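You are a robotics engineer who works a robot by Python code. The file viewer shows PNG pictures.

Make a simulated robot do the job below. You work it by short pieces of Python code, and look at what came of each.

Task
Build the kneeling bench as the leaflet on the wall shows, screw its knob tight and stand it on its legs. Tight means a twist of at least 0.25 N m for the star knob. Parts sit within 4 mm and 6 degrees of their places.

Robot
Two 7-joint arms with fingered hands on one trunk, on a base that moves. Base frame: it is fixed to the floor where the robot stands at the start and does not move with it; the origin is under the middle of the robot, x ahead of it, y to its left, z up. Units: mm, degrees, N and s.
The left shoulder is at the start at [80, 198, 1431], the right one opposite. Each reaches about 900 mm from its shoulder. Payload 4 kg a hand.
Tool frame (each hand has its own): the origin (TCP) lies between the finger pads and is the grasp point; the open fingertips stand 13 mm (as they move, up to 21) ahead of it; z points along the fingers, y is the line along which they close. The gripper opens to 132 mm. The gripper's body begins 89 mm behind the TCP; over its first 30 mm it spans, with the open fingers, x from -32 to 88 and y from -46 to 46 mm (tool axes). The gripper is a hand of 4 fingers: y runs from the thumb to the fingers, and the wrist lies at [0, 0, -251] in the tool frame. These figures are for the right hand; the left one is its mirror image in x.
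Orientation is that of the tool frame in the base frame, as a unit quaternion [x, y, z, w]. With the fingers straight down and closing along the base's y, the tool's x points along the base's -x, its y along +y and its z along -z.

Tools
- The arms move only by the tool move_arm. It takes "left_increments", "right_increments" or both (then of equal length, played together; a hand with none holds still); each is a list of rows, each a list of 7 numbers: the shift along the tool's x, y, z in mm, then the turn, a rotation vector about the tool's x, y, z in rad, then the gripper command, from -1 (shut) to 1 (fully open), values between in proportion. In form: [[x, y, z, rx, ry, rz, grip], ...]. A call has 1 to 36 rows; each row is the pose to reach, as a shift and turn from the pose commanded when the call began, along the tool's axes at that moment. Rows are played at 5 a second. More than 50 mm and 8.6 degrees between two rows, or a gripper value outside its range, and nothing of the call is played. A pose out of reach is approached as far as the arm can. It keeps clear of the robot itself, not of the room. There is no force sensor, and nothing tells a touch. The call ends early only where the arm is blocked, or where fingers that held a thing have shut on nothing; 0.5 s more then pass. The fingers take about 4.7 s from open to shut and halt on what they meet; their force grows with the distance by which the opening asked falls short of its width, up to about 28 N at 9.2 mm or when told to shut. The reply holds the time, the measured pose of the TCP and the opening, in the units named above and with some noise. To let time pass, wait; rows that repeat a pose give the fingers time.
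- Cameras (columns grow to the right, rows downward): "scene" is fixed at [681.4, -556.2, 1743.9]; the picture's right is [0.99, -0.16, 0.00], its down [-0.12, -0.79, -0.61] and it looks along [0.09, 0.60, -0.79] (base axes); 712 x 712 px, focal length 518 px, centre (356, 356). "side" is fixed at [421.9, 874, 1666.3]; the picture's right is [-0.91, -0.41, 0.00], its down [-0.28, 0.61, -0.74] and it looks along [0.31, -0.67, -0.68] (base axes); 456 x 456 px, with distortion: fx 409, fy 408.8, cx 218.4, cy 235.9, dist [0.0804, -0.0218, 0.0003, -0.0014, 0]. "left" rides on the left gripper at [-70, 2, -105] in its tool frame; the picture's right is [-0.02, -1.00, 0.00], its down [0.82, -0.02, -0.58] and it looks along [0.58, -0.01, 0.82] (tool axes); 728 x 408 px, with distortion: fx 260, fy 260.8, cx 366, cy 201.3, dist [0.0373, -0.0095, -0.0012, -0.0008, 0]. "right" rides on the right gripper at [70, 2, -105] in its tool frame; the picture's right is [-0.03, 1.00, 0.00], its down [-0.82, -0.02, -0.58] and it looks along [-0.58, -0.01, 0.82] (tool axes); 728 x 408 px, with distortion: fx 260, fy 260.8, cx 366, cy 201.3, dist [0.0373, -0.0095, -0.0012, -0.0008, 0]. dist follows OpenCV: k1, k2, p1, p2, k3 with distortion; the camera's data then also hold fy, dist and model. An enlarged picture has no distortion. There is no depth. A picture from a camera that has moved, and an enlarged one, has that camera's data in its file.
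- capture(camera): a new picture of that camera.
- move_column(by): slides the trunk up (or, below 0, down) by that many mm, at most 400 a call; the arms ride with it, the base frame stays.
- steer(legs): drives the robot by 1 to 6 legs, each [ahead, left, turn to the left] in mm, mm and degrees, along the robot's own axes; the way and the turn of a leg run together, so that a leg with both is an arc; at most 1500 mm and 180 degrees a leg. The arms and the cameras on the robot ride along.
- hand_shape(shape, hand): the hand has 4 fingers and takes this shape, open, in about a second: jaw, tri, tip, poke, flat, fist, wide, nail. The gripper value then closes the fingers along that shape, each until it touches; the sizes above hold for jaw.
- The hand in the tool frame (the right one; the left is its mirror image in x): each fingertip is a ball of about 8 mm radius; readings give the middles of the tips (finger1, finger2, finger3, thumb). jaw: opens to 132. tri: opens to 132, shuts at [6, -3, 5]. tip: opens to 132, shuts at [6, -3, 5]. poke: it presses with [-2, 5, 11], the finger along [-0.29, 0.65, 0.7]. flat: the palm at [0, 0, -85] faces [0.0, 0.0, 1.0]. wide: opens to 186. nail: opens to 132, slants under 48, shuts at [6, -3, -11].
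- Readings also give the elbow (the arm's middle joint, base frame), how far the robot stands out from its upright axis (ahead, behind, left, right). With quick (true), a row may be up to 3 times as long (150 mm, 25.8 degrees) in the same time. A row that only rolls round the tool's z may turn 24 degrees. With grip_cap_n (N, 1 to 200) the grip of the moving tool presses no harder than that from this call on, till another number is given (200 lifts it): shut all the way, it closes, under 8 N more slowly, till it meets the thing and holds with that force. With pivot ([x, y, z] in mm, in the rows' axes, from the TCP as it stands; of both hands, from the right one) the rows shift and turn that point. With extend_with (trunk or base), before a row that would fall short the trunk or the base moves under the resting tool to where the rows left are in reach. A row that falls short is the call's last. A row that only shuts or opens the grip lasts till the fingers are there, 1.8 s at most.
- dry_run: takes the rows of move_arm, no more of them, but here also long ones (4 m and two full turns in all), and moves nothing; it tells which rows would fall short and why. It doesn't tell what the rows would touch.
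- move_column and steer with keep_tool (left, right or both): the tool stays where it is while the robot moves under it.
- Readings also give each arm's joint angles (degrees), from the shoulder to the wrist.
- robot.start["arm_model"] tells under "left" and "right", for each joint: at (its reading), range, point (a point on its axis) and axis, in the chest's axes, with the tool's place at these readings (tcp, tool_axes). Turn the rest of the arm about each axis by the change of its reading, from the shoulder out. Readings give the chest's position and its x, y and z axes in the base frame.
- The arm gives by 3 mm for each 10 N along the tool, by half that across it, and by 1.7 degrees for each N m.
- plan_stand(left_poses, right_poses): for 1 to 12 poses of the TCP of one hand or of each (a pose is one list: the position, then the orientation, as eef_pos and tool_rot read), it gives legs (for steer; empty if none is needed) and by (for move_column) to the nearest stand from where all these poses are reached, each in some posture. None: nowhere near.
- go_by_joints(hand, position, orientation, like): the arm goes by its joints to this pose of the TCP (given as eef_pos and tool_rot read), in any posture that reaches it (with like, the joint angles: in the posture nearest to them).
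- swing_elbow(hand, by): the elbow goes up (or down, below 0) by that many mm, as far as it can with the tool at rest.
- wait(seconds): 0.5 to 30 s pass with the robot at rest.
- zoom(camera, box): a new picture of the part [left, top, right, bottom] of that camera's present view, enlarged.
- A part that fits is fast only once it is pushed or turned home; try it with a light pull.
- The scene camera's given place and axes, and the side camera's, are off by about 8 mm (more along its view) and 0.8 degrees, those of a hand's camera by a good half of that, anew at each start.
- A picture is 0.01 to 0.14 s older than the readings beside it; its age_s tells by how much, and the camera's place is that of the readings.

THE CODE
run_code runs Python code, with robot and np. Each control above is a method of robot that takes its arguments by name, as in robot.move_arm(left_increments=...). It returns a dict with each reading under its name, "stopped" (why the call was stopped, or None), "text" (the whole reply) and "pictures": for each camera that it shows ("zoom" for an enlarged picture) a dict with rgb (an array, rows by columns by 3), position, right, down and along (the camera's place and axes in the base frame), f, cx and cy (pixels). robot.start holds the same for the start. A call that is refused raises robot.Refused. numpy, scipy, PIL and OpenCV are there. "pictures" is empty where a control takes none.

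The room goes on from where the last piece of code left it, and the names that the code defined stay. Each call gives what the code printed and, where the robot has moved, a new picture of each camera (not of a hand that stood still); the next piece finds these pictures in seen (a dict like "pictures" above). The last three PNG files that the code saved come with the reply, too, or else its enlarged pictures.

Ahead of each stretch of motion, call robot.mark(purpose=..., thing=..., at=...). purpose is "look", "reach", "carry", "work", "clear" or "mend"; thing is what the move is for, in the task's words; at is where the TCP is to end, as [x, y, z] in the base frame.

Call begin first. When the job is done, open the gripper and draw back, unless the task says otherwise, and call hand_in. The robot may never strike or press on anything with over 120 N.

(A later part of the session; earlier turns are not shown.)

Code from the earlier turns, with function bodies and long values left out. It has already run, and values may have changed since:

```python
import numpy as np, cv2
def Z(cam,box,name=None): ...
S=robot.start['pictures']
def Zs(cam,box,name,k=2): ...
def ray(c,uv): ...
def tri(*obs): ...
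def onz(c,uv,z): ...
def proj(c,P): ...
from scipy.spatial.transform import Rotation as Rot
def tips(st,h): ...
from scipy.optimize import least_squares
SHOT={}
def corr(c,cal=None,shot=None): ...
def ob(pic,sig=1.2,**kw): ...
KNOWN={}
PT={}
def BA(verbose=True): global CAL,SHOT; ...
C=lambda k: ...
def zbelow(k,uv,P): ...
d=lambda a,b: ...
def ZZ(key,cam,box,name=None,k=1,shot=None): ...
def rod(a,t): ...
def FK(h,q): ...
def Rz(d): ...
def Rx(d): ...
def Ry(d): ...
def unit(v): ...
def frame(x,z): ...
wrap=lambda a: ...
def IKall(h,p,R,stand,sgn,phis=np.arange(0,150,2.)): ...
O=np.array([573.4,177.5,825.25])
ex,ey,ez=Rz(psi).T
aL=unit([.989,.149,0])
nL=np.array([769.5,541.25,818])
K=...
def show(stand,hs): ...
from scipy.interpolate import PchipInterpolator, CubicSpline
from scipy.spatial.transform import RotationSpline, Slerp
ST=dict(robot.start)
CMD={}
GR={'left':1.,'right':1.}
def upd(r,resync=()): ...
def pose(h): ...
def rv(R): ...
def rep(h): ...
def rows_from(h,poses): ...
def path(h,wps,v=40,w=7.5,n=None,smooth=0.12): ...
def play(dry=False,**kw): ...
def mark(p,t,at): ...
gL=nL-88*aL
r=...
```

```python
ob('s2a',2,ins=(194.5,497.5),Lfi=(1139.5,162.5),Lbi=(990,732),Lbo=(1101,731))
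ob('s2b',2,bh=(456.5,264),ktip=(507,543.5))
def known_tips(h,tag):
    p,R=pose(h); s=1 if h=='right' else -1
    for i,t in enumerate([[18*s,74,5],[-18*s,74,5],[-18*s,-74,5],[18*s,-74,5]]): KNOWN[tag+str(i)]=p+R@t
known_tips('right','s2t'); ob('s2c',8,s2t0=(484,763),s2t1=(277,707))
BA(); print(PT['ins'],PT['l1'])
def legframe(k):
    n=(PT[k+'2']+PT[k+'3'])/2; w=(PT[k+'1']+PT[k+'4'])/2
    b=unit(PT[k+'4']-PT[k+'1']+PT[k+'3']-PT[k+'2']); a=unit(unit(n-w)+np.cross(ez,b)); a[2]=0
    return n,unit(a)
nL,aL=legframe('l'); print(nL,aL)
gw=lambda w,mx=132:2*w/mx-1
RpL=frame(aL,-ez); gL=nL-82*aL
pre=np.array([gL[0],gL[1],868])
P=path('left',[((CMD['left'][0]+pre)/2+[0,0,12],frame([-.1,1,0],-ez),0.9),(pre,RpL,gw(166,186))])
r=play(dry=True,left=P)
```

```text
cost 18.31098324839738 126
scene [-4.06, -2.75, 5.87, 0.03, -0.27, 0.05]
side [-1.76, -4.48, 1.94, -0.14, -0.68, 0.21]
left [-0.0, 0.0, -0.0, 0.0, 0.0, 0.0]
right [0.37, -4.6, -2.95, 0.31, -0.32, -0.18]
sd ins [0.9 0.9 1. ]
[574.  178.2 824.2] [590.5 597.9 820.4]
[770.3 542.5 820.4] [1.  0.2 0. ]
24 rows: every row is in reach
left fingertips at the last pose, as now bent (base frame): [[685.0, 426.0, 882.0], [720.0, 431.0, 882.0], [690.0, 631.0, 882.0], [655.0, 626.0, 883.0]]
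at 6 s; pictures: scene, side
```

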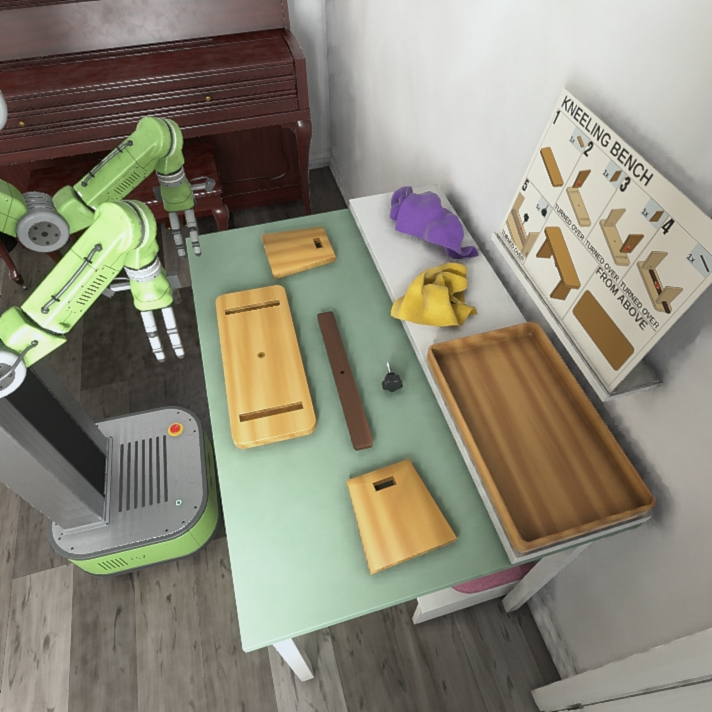

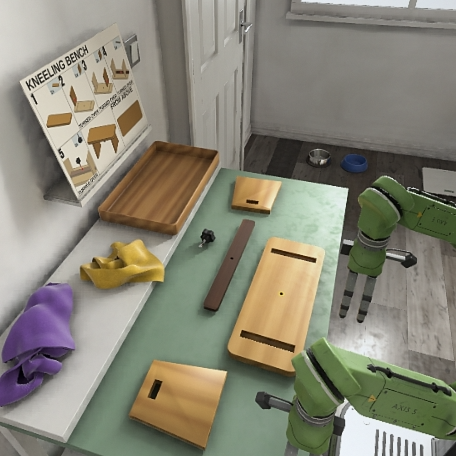

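```python
mark('reach','left leg',[gL[0],gL[1],815])
r=play(left=P); print(ST['left_fingertips'])
ZZ('s3a','left',[230,60,500,300],'a.png',2,'s3')
print([(n,proj(C('s3a'),PT[n])[0]) for n in ['l1','l2','l3','l4','lm1','lm2','lm3','lm4']])
```

```text
left t=11.8 p=[688.2 529.  870. ] w=165.7 q=[   5.2   37.3    3.3   65.8   50.1 -134.6  -41.5] chest=[  92.4  228.4 1308.8] err=[-1.  -1.1  2. ] rot=[0.02, -0.23, 0.02]
[[-17.4, 91.0, -6.3], [17.8, 90.5, -5.8], [18.6, -90.7, -5.9], [-17.7, -90.6, -5.6]]
[('l1', array([1377. , -273.5])), ('l2', array([998.6, 633.3])), ('l3', array([464.7, 623.5])), ('l4', array([ 143.4, -303. ])), ('lm1', array([834.2, 498.6])), ('lm2', array([827.7, 561.7])), ('lm3', array([643.2, 558.5])), ('lm4', array([640.2, 495.6]))]
at 12 s; pictures: scene, left, side, a.png
```

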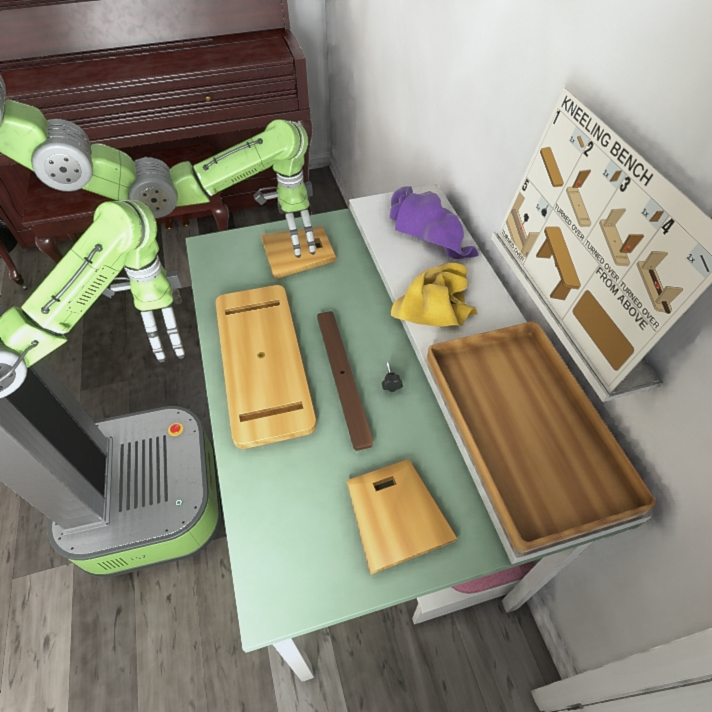

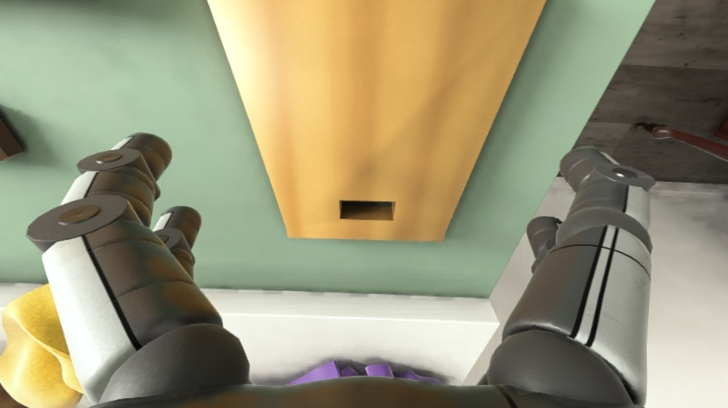

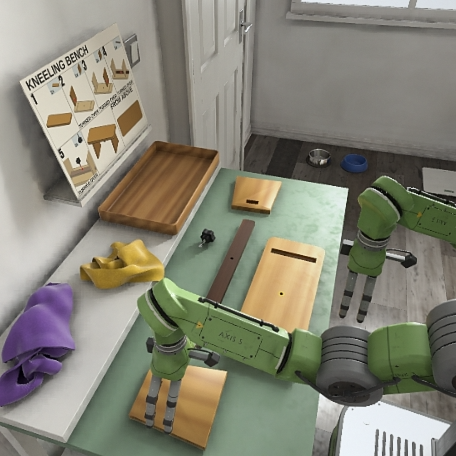

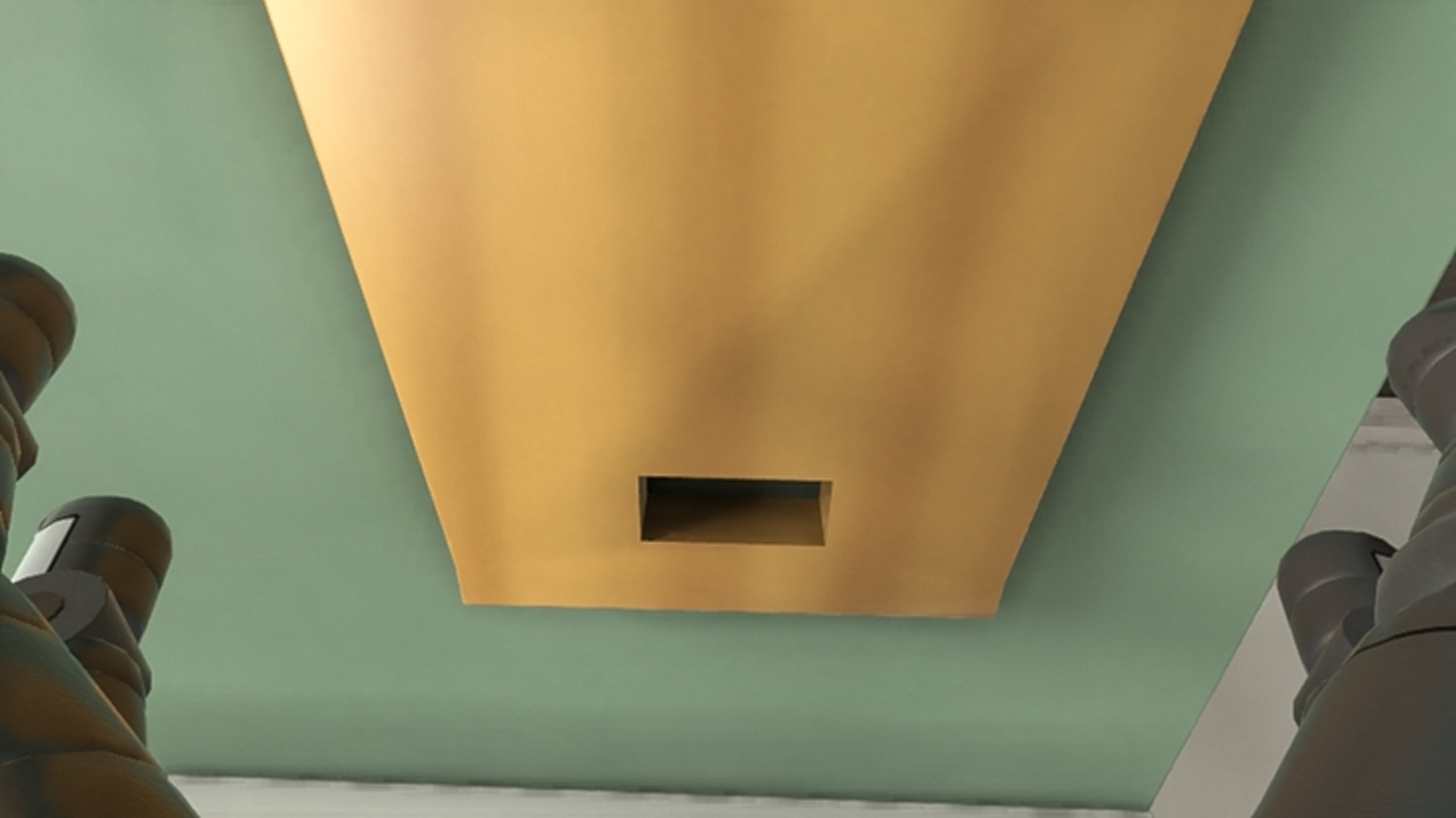

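```python
ob('s3a',1.5,l2=(996,617),l3=(463,604),lm1=(832.5,481),lm2=(826,545.5),lm3=(641,541),lm4=(638.5,476))
BA(); nL,aL=legframe('l'); print(nL,aL.tolist())
TZ=nL[2]-17
gL=nL-82*aL; RpL=frame(aL,-ez)
tgt=np.array([gL[0]+0.7,gL[1]+0.7,TZ+10])
P=path('left',[(tgt,RpL)],v=14)
r=play(left=P)
P=[(tgt,RpL,gw(110,186))]*2
r=play(left=P); print(ST['left_fingertips']); print(tips(ST,'left'),TZ)
ZZ('tmp','side',[115,338,233,456],'a.png',2)
ZZ('tmp','scene',[240,185,358,303],'b.png',1)
```

```text
cost 19.905972848115994 138
scene [-4.13, -2.58, 6.69, 0.03, -0.29, 0.08]
side [-1.84, -4.28, 2.86, -0.15, -0.65, 0.21]
left [0.07, 2.97, -0.25, -0.13, -0.01, -0.17]
right [0.38, -4.84, -2.82, 0.32, -0.32, -0.17]
sd ins [0.9 0.9 1. ]
[769.8 542.1 820.1] [0.98860595738984, 0.1505266123093118, 0.0]
left t=13.4 p=[687.2 530.7 814.5] w=165.7 q=[   5.3   38.8   -2.    60.3   40.7 -119.5  -51. ] chest=[  92.5  228.4 1308.8] err=[-2.2  0.3  1.4] rot=[-0.11, -0.12, 0.06]
left t=15.1 p=[687.6 529.1 817. ] w=134.1 q=[   5.3   38.9   -1.9   60.2   40.8 -119.7  -50.9] chest=[  92.3  228.1 1308.9] err=[-1.8 -1.3  3.9] rot=[-0.11, -0.12, 0.06]
[[-17.7, 81.6, 0.5], [18.5, 76.3, 2.9], [17.6, -75.3, 4.6], [-18.0, -78.6, 2.2]]
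[[682.5 445.8 816.6]
 [717.5 456.5 814.3]
 [693.6 606.2 812.3]
 [657.9 604.1 814.6]] 803.1147420476126
at 15 s; pictures: scene, left, side, a.png, b.png
```

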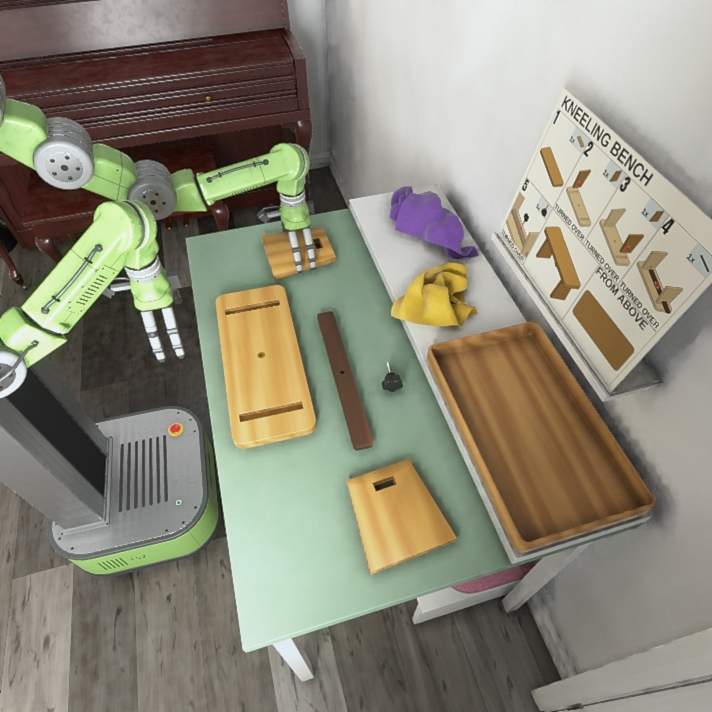

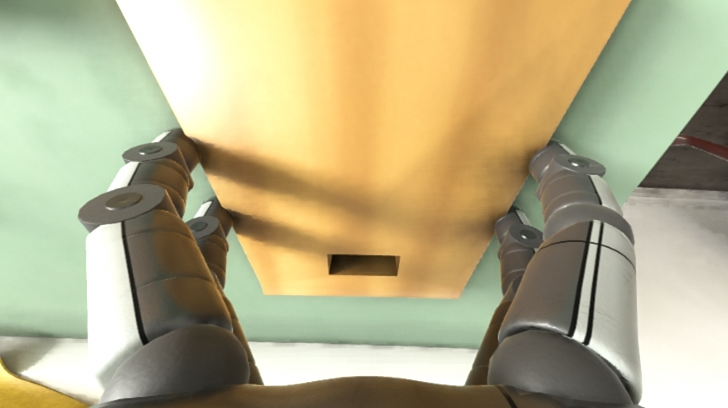

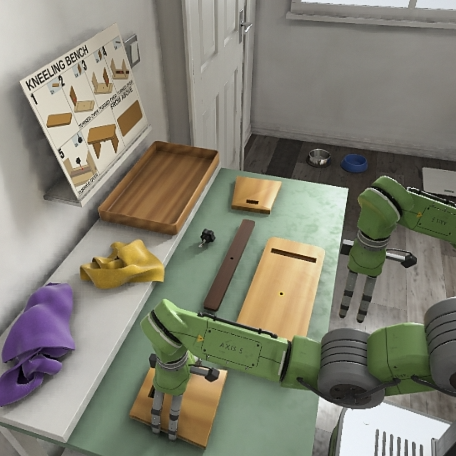

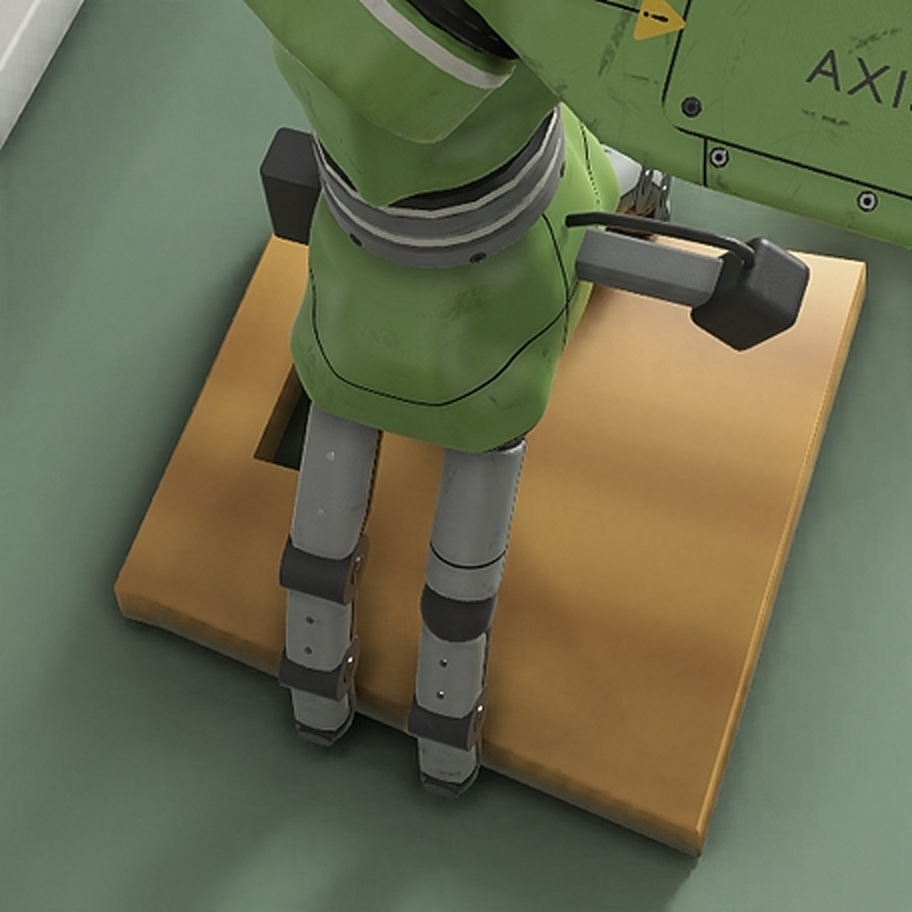

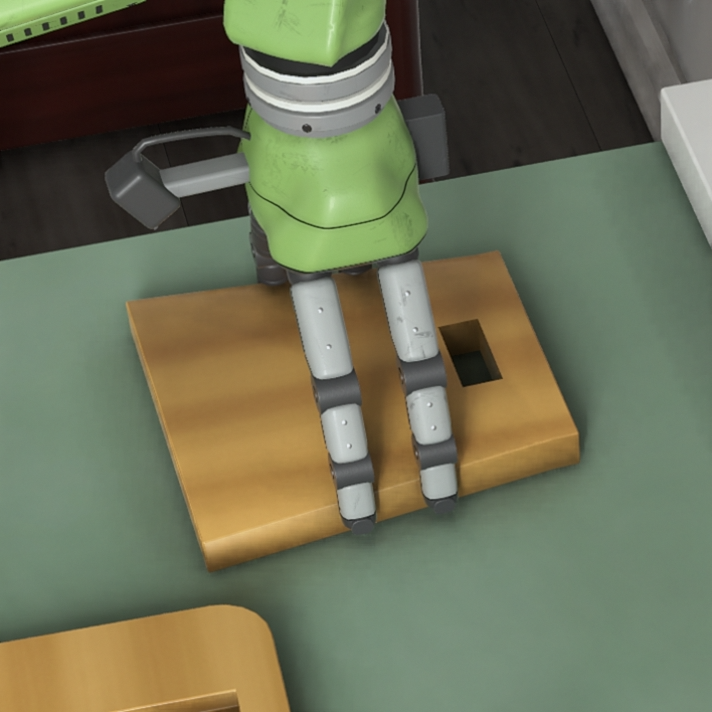

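```python
def seatframe():
    Lc=sum(PT[n] for n in ['Lfo','Lbo','Lbi','Lfi'])/4; Rc=sum(PT[n] for n in ['Rfo','Rbo','Rbi','Rfi'])/4
    e=Lc-Rc; psi=np.degrees(np.arctan2(-e[0],e[1])); return (Lc+Rc)/2,psi,np.linalg.norm(e)/2
O,psi,HS=seatframe(); ex,ey,ez=Rz(psi).T; print(O,psi,HS)
mark('carry','left leg',O+HS*ey+72*ez)
r=play(left=path('left',[(CMD['left'][0]+[0,0,45],None)],v=12)); print(ST['left_fingertips'])
ZZ('s4a','left',[230,160,500,312],'a.png',2,'s4')
```

```text
[573.5 177.9 824. ] 5.388419500068455 150.04835935358457
left t=16.5 p=[687.2 530.3 859.7] w=134.0 q=[   5.3   36.9    3.3   64.5   48.1 -131.7  -43.6] chest=[  91.9  230.2 1310.1] err=[-2.2 -0.1  1.6] rot=[0.02, -0.23, 0.06]
[[-17.7, 81.6, 0.5], [18.5, 76.3, 2.9], [17.6, -75.3, 4.6], [-18.0, -78.6, 2.2]]
at 16 s; pictures: scene, left, side, a.png
```

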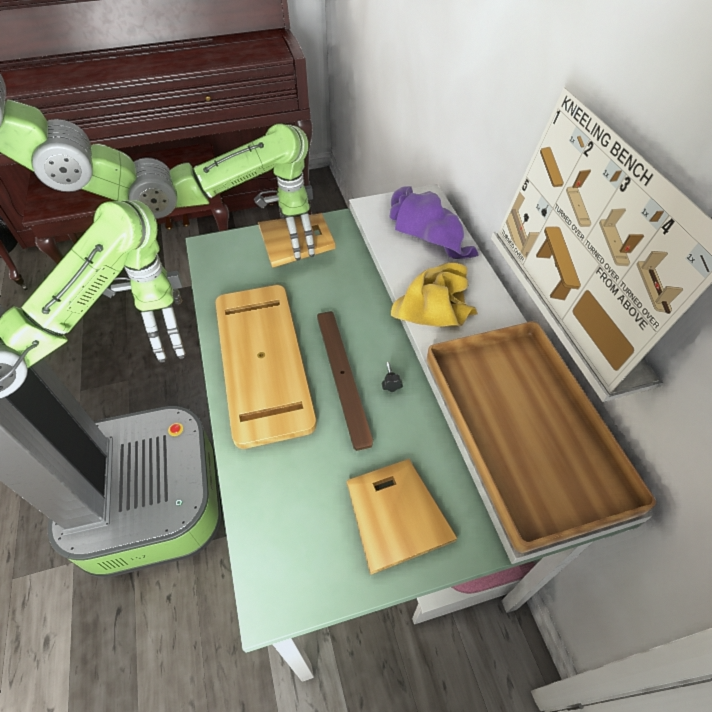

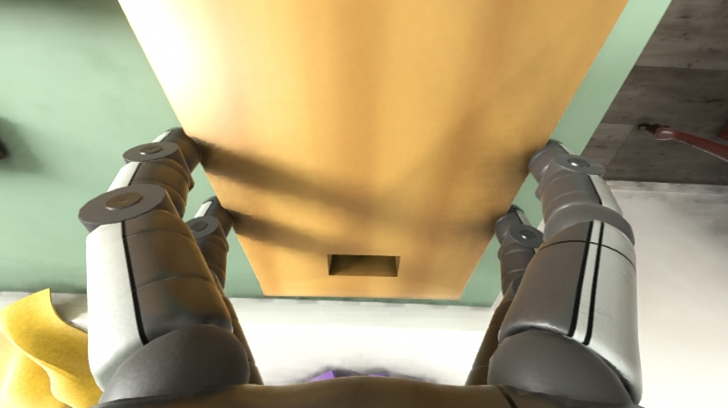

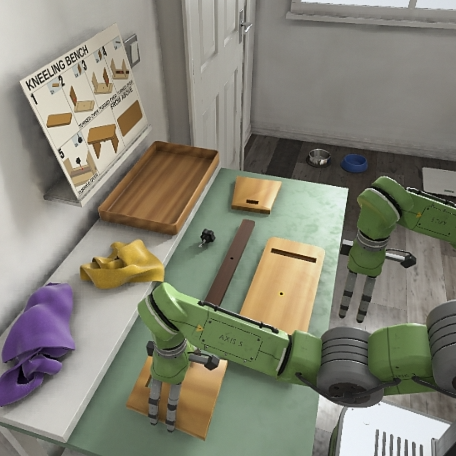

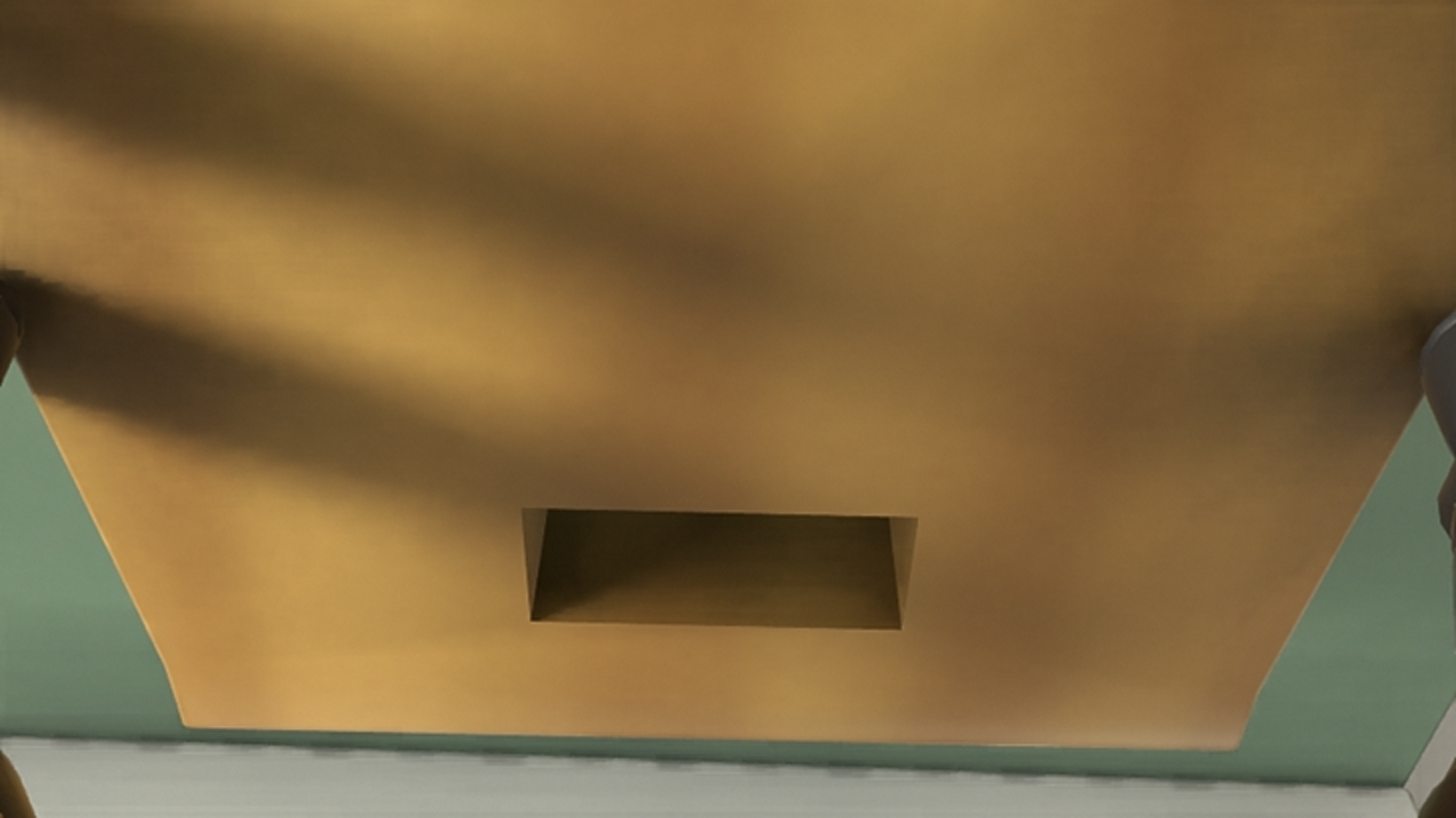

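```python
LT=17.
def legpts(y): # face y=+-8.5 ; m = -X, p = +X
    return dict(nm=[-64.5,y,0],np_=[64.5,y,0],wm=[-81.6,y,168.8],wp=[81.6,y,168.8],lm=[-21,y,21.6],lp=[21,y,21.6],um=[-21,y,39.6],up=[21,y,39.6])
def fitpose(obs,p0,R0_,prior=(5,3),show=True,fixz=False):
    def T(x): return p0+x[:3],Rot.from_rotvec(np.radians(x[3:])).as_matrix()@R0_
    cams={o[0]:C(o[0]) for o in obs}
    sg=np.array([prior[0]]*3+[prior[1]]*3,float)
    if fixz: sg[2:5]=1e-3
    def f(x):
        p,R=T(x); return np.concatenate([(proj(cams[k],p+R@np.array(X))[0]-uv)/s for k,X,uv,s in obs]+[x/sg])
    s=least_squares(f,np.zeros(6))
    if show: print('res',s.fun[:-6])
    return T(s.x)
pt,Rt=pose('left')
RLh=np.stack([[0,1,0],[0,0,-1],[-1,0,0]],1).astype(float) # leg axes in tool
print(np.linalg.det(RLh))
F=legpts(8.5)
obs=[('s4a',F['np_'],(184,726),1),('s4a',F['nm'],(1238,750),1),('s4a',F['lp'],(530,621),1),('s4a',F['lm'],(902,629.5),1),('s4a',F['up'],(522,507.5),1),('s4a',F['um'],(918.5,517),1)]
p,R=fitpose(obs,pt+Rt@[83,0,5.4],Rt@RLh)
HP,HR=Rt.T@(p-pt),Rt.T@R; print(HP,np.round(rv(HR@RLh.T),2))
def tool_for(p,R,HP,HR): Rt=R@HR.T; return p-Rt@HP,Rt
Rs=Rz(psi)
ph,Rh=tool_for(O+HS*ey+8*ez,Rs,HP,HR); print(ph,Rh)
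def slerp(A,B,t): return Slerp([0,1],Rot.from_matrix([A,B]))(t).as_matrix()
p0,R0c=CMD['left']
P=path('left',[((p0*0.55+ph*0.45)+[0,0,62],slerp(R0c,Rh,0.45)),(ph+[0,0,25],Rh),(ph,Rh,None,9)],w=6.5)
LC=np.array([v for y in(-8.5,8.5) for v in legpts(y).values()])
print([round((p+ (R@(HP[:,None]+HR@LC.T)).T)[:,2].min()) for p,R,g in P])
r=play(dry=True,left=P)
```

```text
1.0
res [-0.6  0.6  0.4  0.6  1.2 -1.7 -0.4 -1.4 -0.1  0.9 -0.4  1. ]
[84.  -0.   4.9] [ 0.4  0.  -0. ]
[558.9 332.2 915.9] [[ 0.   1.   0.1]
 [-0.   0.1 -1. ]
 [-1.   0.   0. ]]
[848, 853, 859, 865, 869, 871, 870, 866, 861, 856, 852, 850, 849, 849, 850, 852, 856, 853, 842, 834, 832]
21 rows: every row is in reach
left fingertips at the last pose, as now bent (base frame): [[638.0, 338.0, 936.0], [634.0, 336.0, 900.0], [483.0, 319.0, 900.0], [478.0, 321.0, 936.0]]
at 16 s; pictures: scene, side
```

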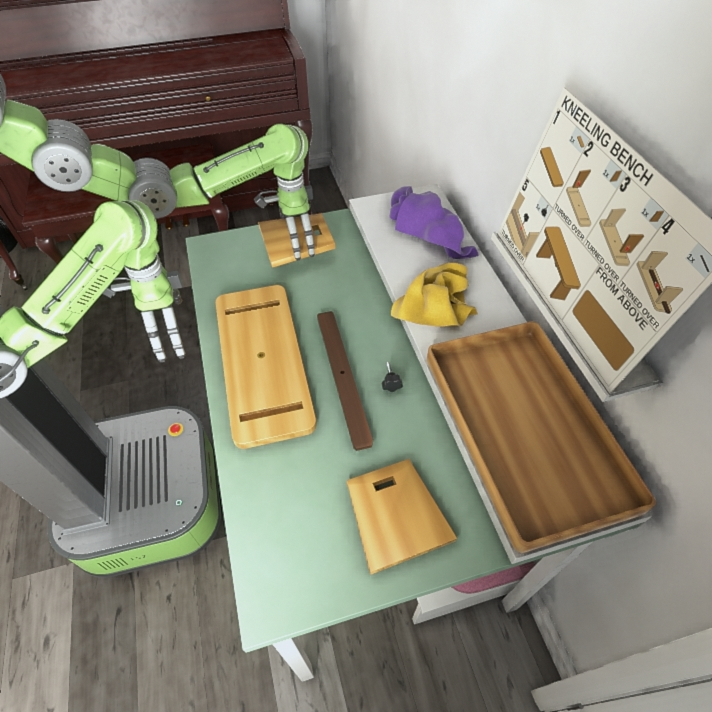

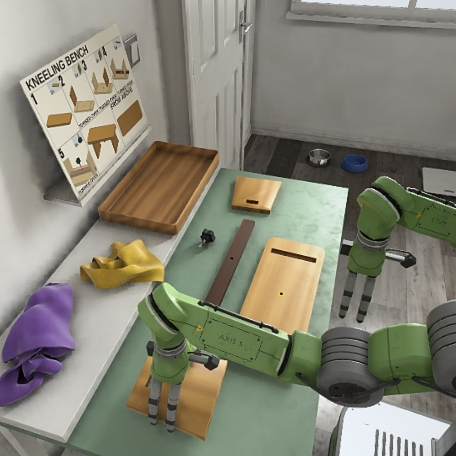

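```python
r=play(left=P); print(ST['left_fingertips'])
ZZ('s5a','left',[240,215,490,355],'a.png',2,'s5')
ZZ('s5b','scene',[195,225,305,335],'b.png',2)
```

```text
left t=21.2 p=[556.7 330.7 918.7] w=134.1 q=[  16.4   -4.8   55.5   16.9  132.4 -132.1   25.2] chest=[  90.7  229.5 1313.1] err=[-2.2 -1.5  2.8] rot=[-0.11, -0.12, -0.14]
[[-17.5, 79.9, 1.6], [18.0, 75.8, 3.6], [17.4, -75.9, 3.4], [-17.4, -80.4, 2.1]]
at 21 s; pictures: scene, left, side, a.png, b.png
```

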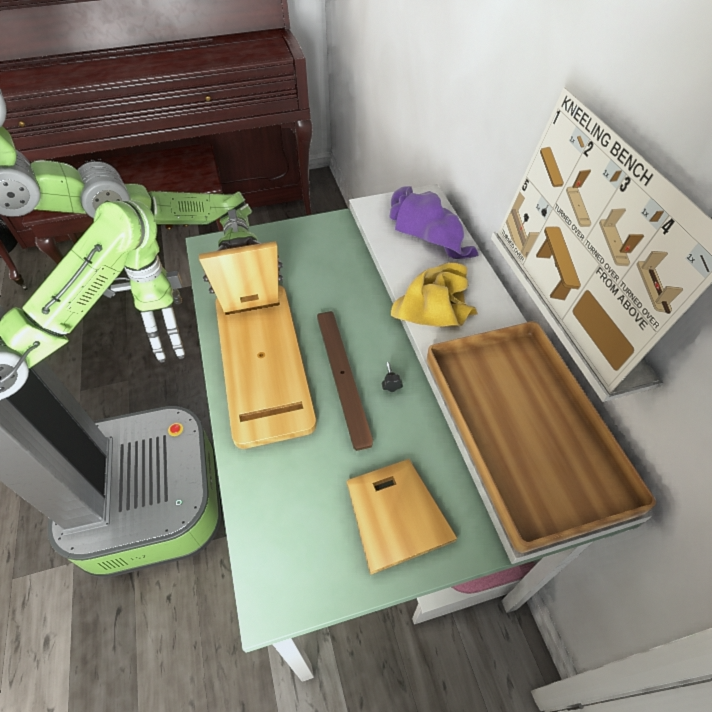

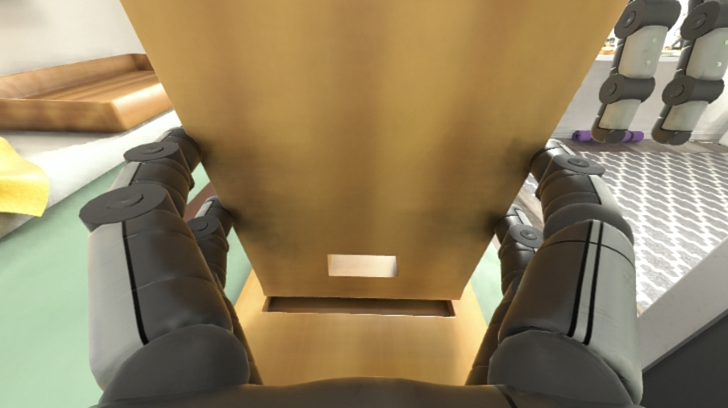

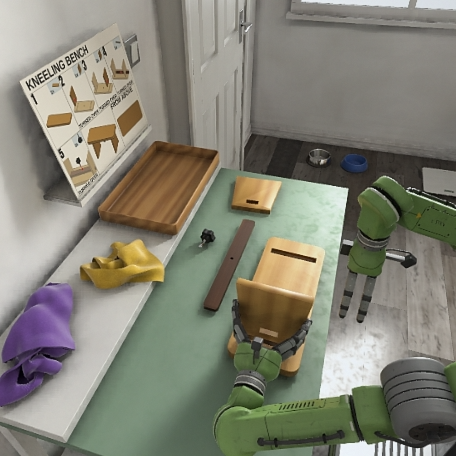

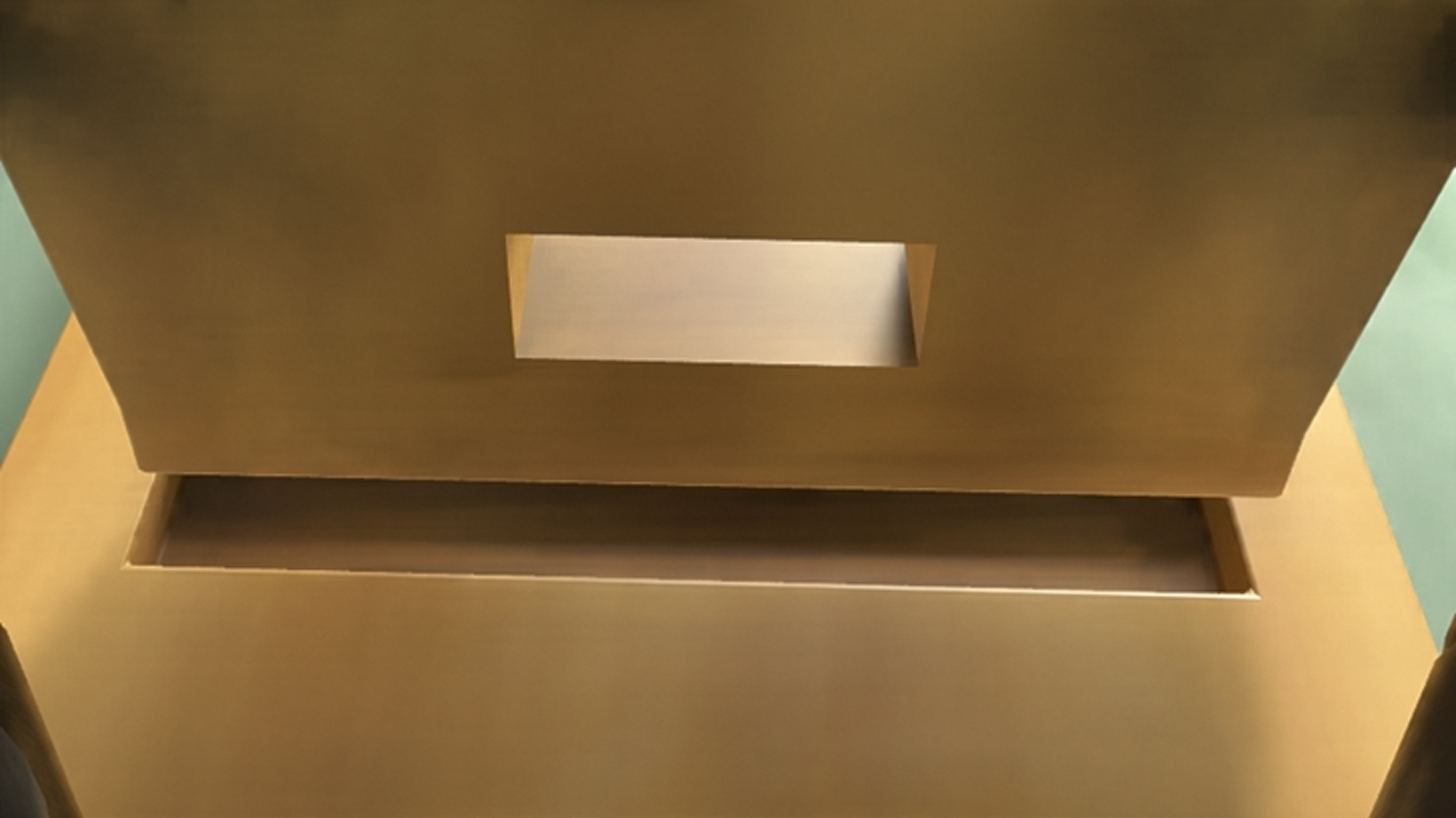

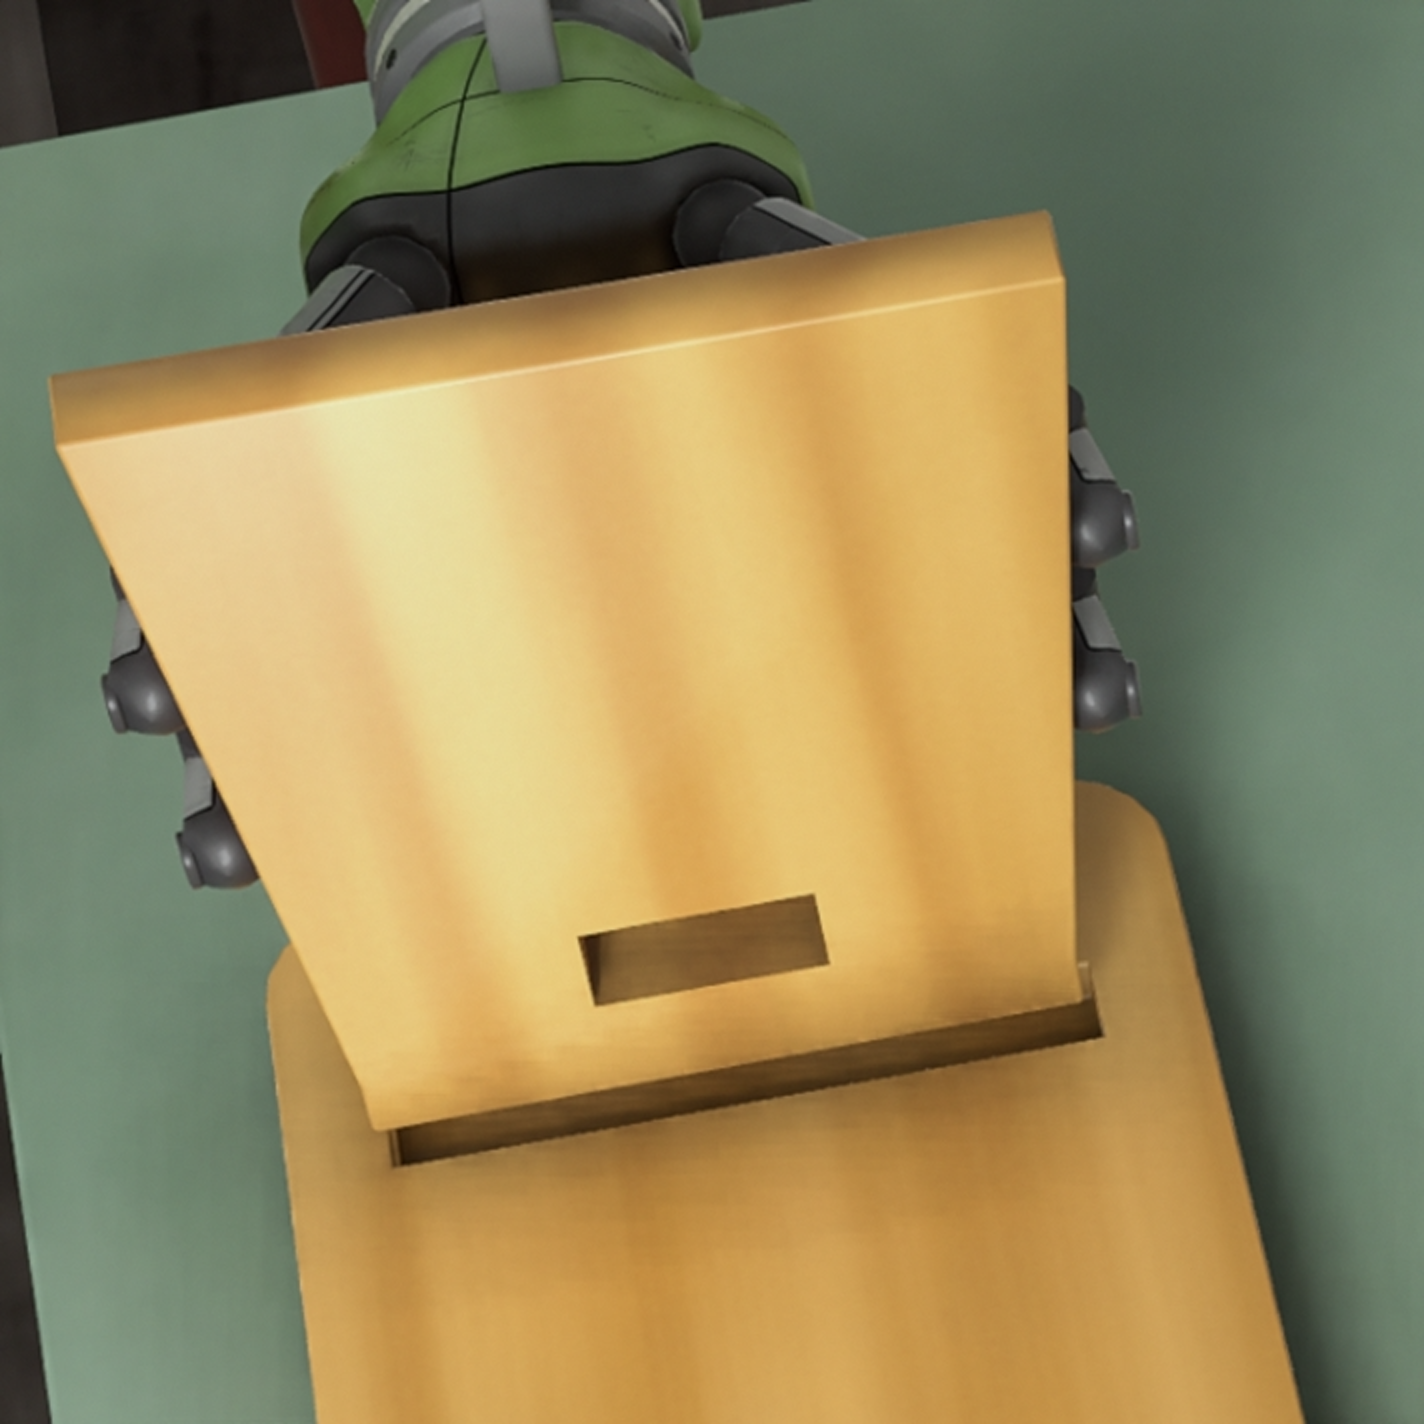

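```python
ob('s5a',2,Lbo=(122,568),Lfo=(1261,598.5))
BA(); O,psi,HS=seatframe(); Rs=Rz(psi); ex,ey,ez=Rs.T; print(O,psi,HS,SHOT['s5'])
B=legpts(-8.5)
obs=[('s5a',F['np_'],(139,471),2),('s5a',F['nm'],(1283,497),2),('s5a',F['lp'],(515,358),1.5),('s5a',F['lm'],(918,367),1.5),('s5a',F['up'],(505.5,233.5),1.5),('s5a',F['um'],(936,244.5),1.5),
('s5b',B['nm'],(372,1132),2),('s5b',B['np_'],(1083,1002),2),('s5b',B['lm'],(594,1006.5),1.5),('s5b',B['lp'],(830,964),1.5),('s5b',B['um'],(577,937),1.5),('s5b',B['up'],(814,894),1.5),('s5b',B['wm'],(57,447),2),('s5b',B['wp'],(1065,277),2),('s5b',F['wm'],(49,376),2),('s5b',F['wp'],(1050,210),2)]
pt,Rt=pose('left')
p,R=fitpose(obs,pt+Rt@HP,Rt@HR)
print('leg in slot frame',np.round(Rs.T@(p-(O+HS*ey)),2).tolist(),np.round(rv(Rs.T@R),2).tolist())
print('in hand',Rt.T@(p-pt),np.round(rv(Rt.T@R@RLh.T),2))
zt=p[2]+168.8
print([Rs.T@(onz(C('s5b'),uv,zt)-O) for uv in [(57,447),(49,376),(1065,277),(1050,210)]])
```

```text
cost 21.80234101813108 142
scene [-3.43, -3.19, 7.65, -0.05, -0.35, 0.14]
side [-1.95, -3.97, 3.87, -0.19, -0.62, 0.17]
left [0.13, 1.63, 1.25, -0.09, -0.07, -0.25]
right [0.49, -5.68, -1.99, 0.36, -0.31, -0.15]
sd ins [0.7 0.7 0.7]
[572.9 178.1 822.8] 5.387164806809904 149.99116807390897 [-0.  -0.1  0.1  0.  -0.  -0. ]
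res [ 1.3  1.2  0.6  0.2  1.1 -1.3 -0.3 -1.6  0.2  1.3 -1.1  0.3  2.5 -0.7 -0.4  0.1  1.5 -0.7 -0.6 -0.3  0.9 -0.7  0.1 -0.2  0.1 -0.8 -1.1  0.8  0.5
  0.  -1.6  1.1]
leg in slot frame [-2.14, -3.0, 12.34] [0.17, 0.31, -0.01]
in hand [83.5 -0.5  6.3] [ 0.2  0.3 -0.4]
[array([-83. , 138.1, 181.1]), array([-83.1, 155.6, 181.1]), array([ 80.7, 137.7, 181.1]), array([ 80.9, 154.9, 181.1])]
at 21 s; pictures: none, as the robot has not moved
```

```python
def nudge(h,pcur,Rcur,pdes,Rdes):
    D=Rdes@Rcur.T; pc,Rc=CMD[h]; pm,_=pose(h)
    return pc+(pdes+D@(pm-pcur)-pm),D@Rc
HP,HR=Rt.T@(p-pt),Rt.T@R
pn,Rn=nudge('left',p,R,O+HS*ey+2.5*ez,Rs)
r=play(left=path('left',[(pn,Rn)],v=4))
ZZ('s6a','left',[240,215,490,355],'a.png',2,'s6')
ZZ('s6b','scene',[215,275,290,335],'b.png',2)
```

```text
left t=22.2 p=[558.4 334.  908.9] w=134.1 q=[  16.8   -3.    51.7   18.9  132.6 -132.7   25.5] chest=[  90.8  230.3 1308.3] err=[-1.9 -1.6  2.8] rot=[0.02, 0.32, -0.26]
at 22 s; pictures: scene, left, side, a.png, b.png
```

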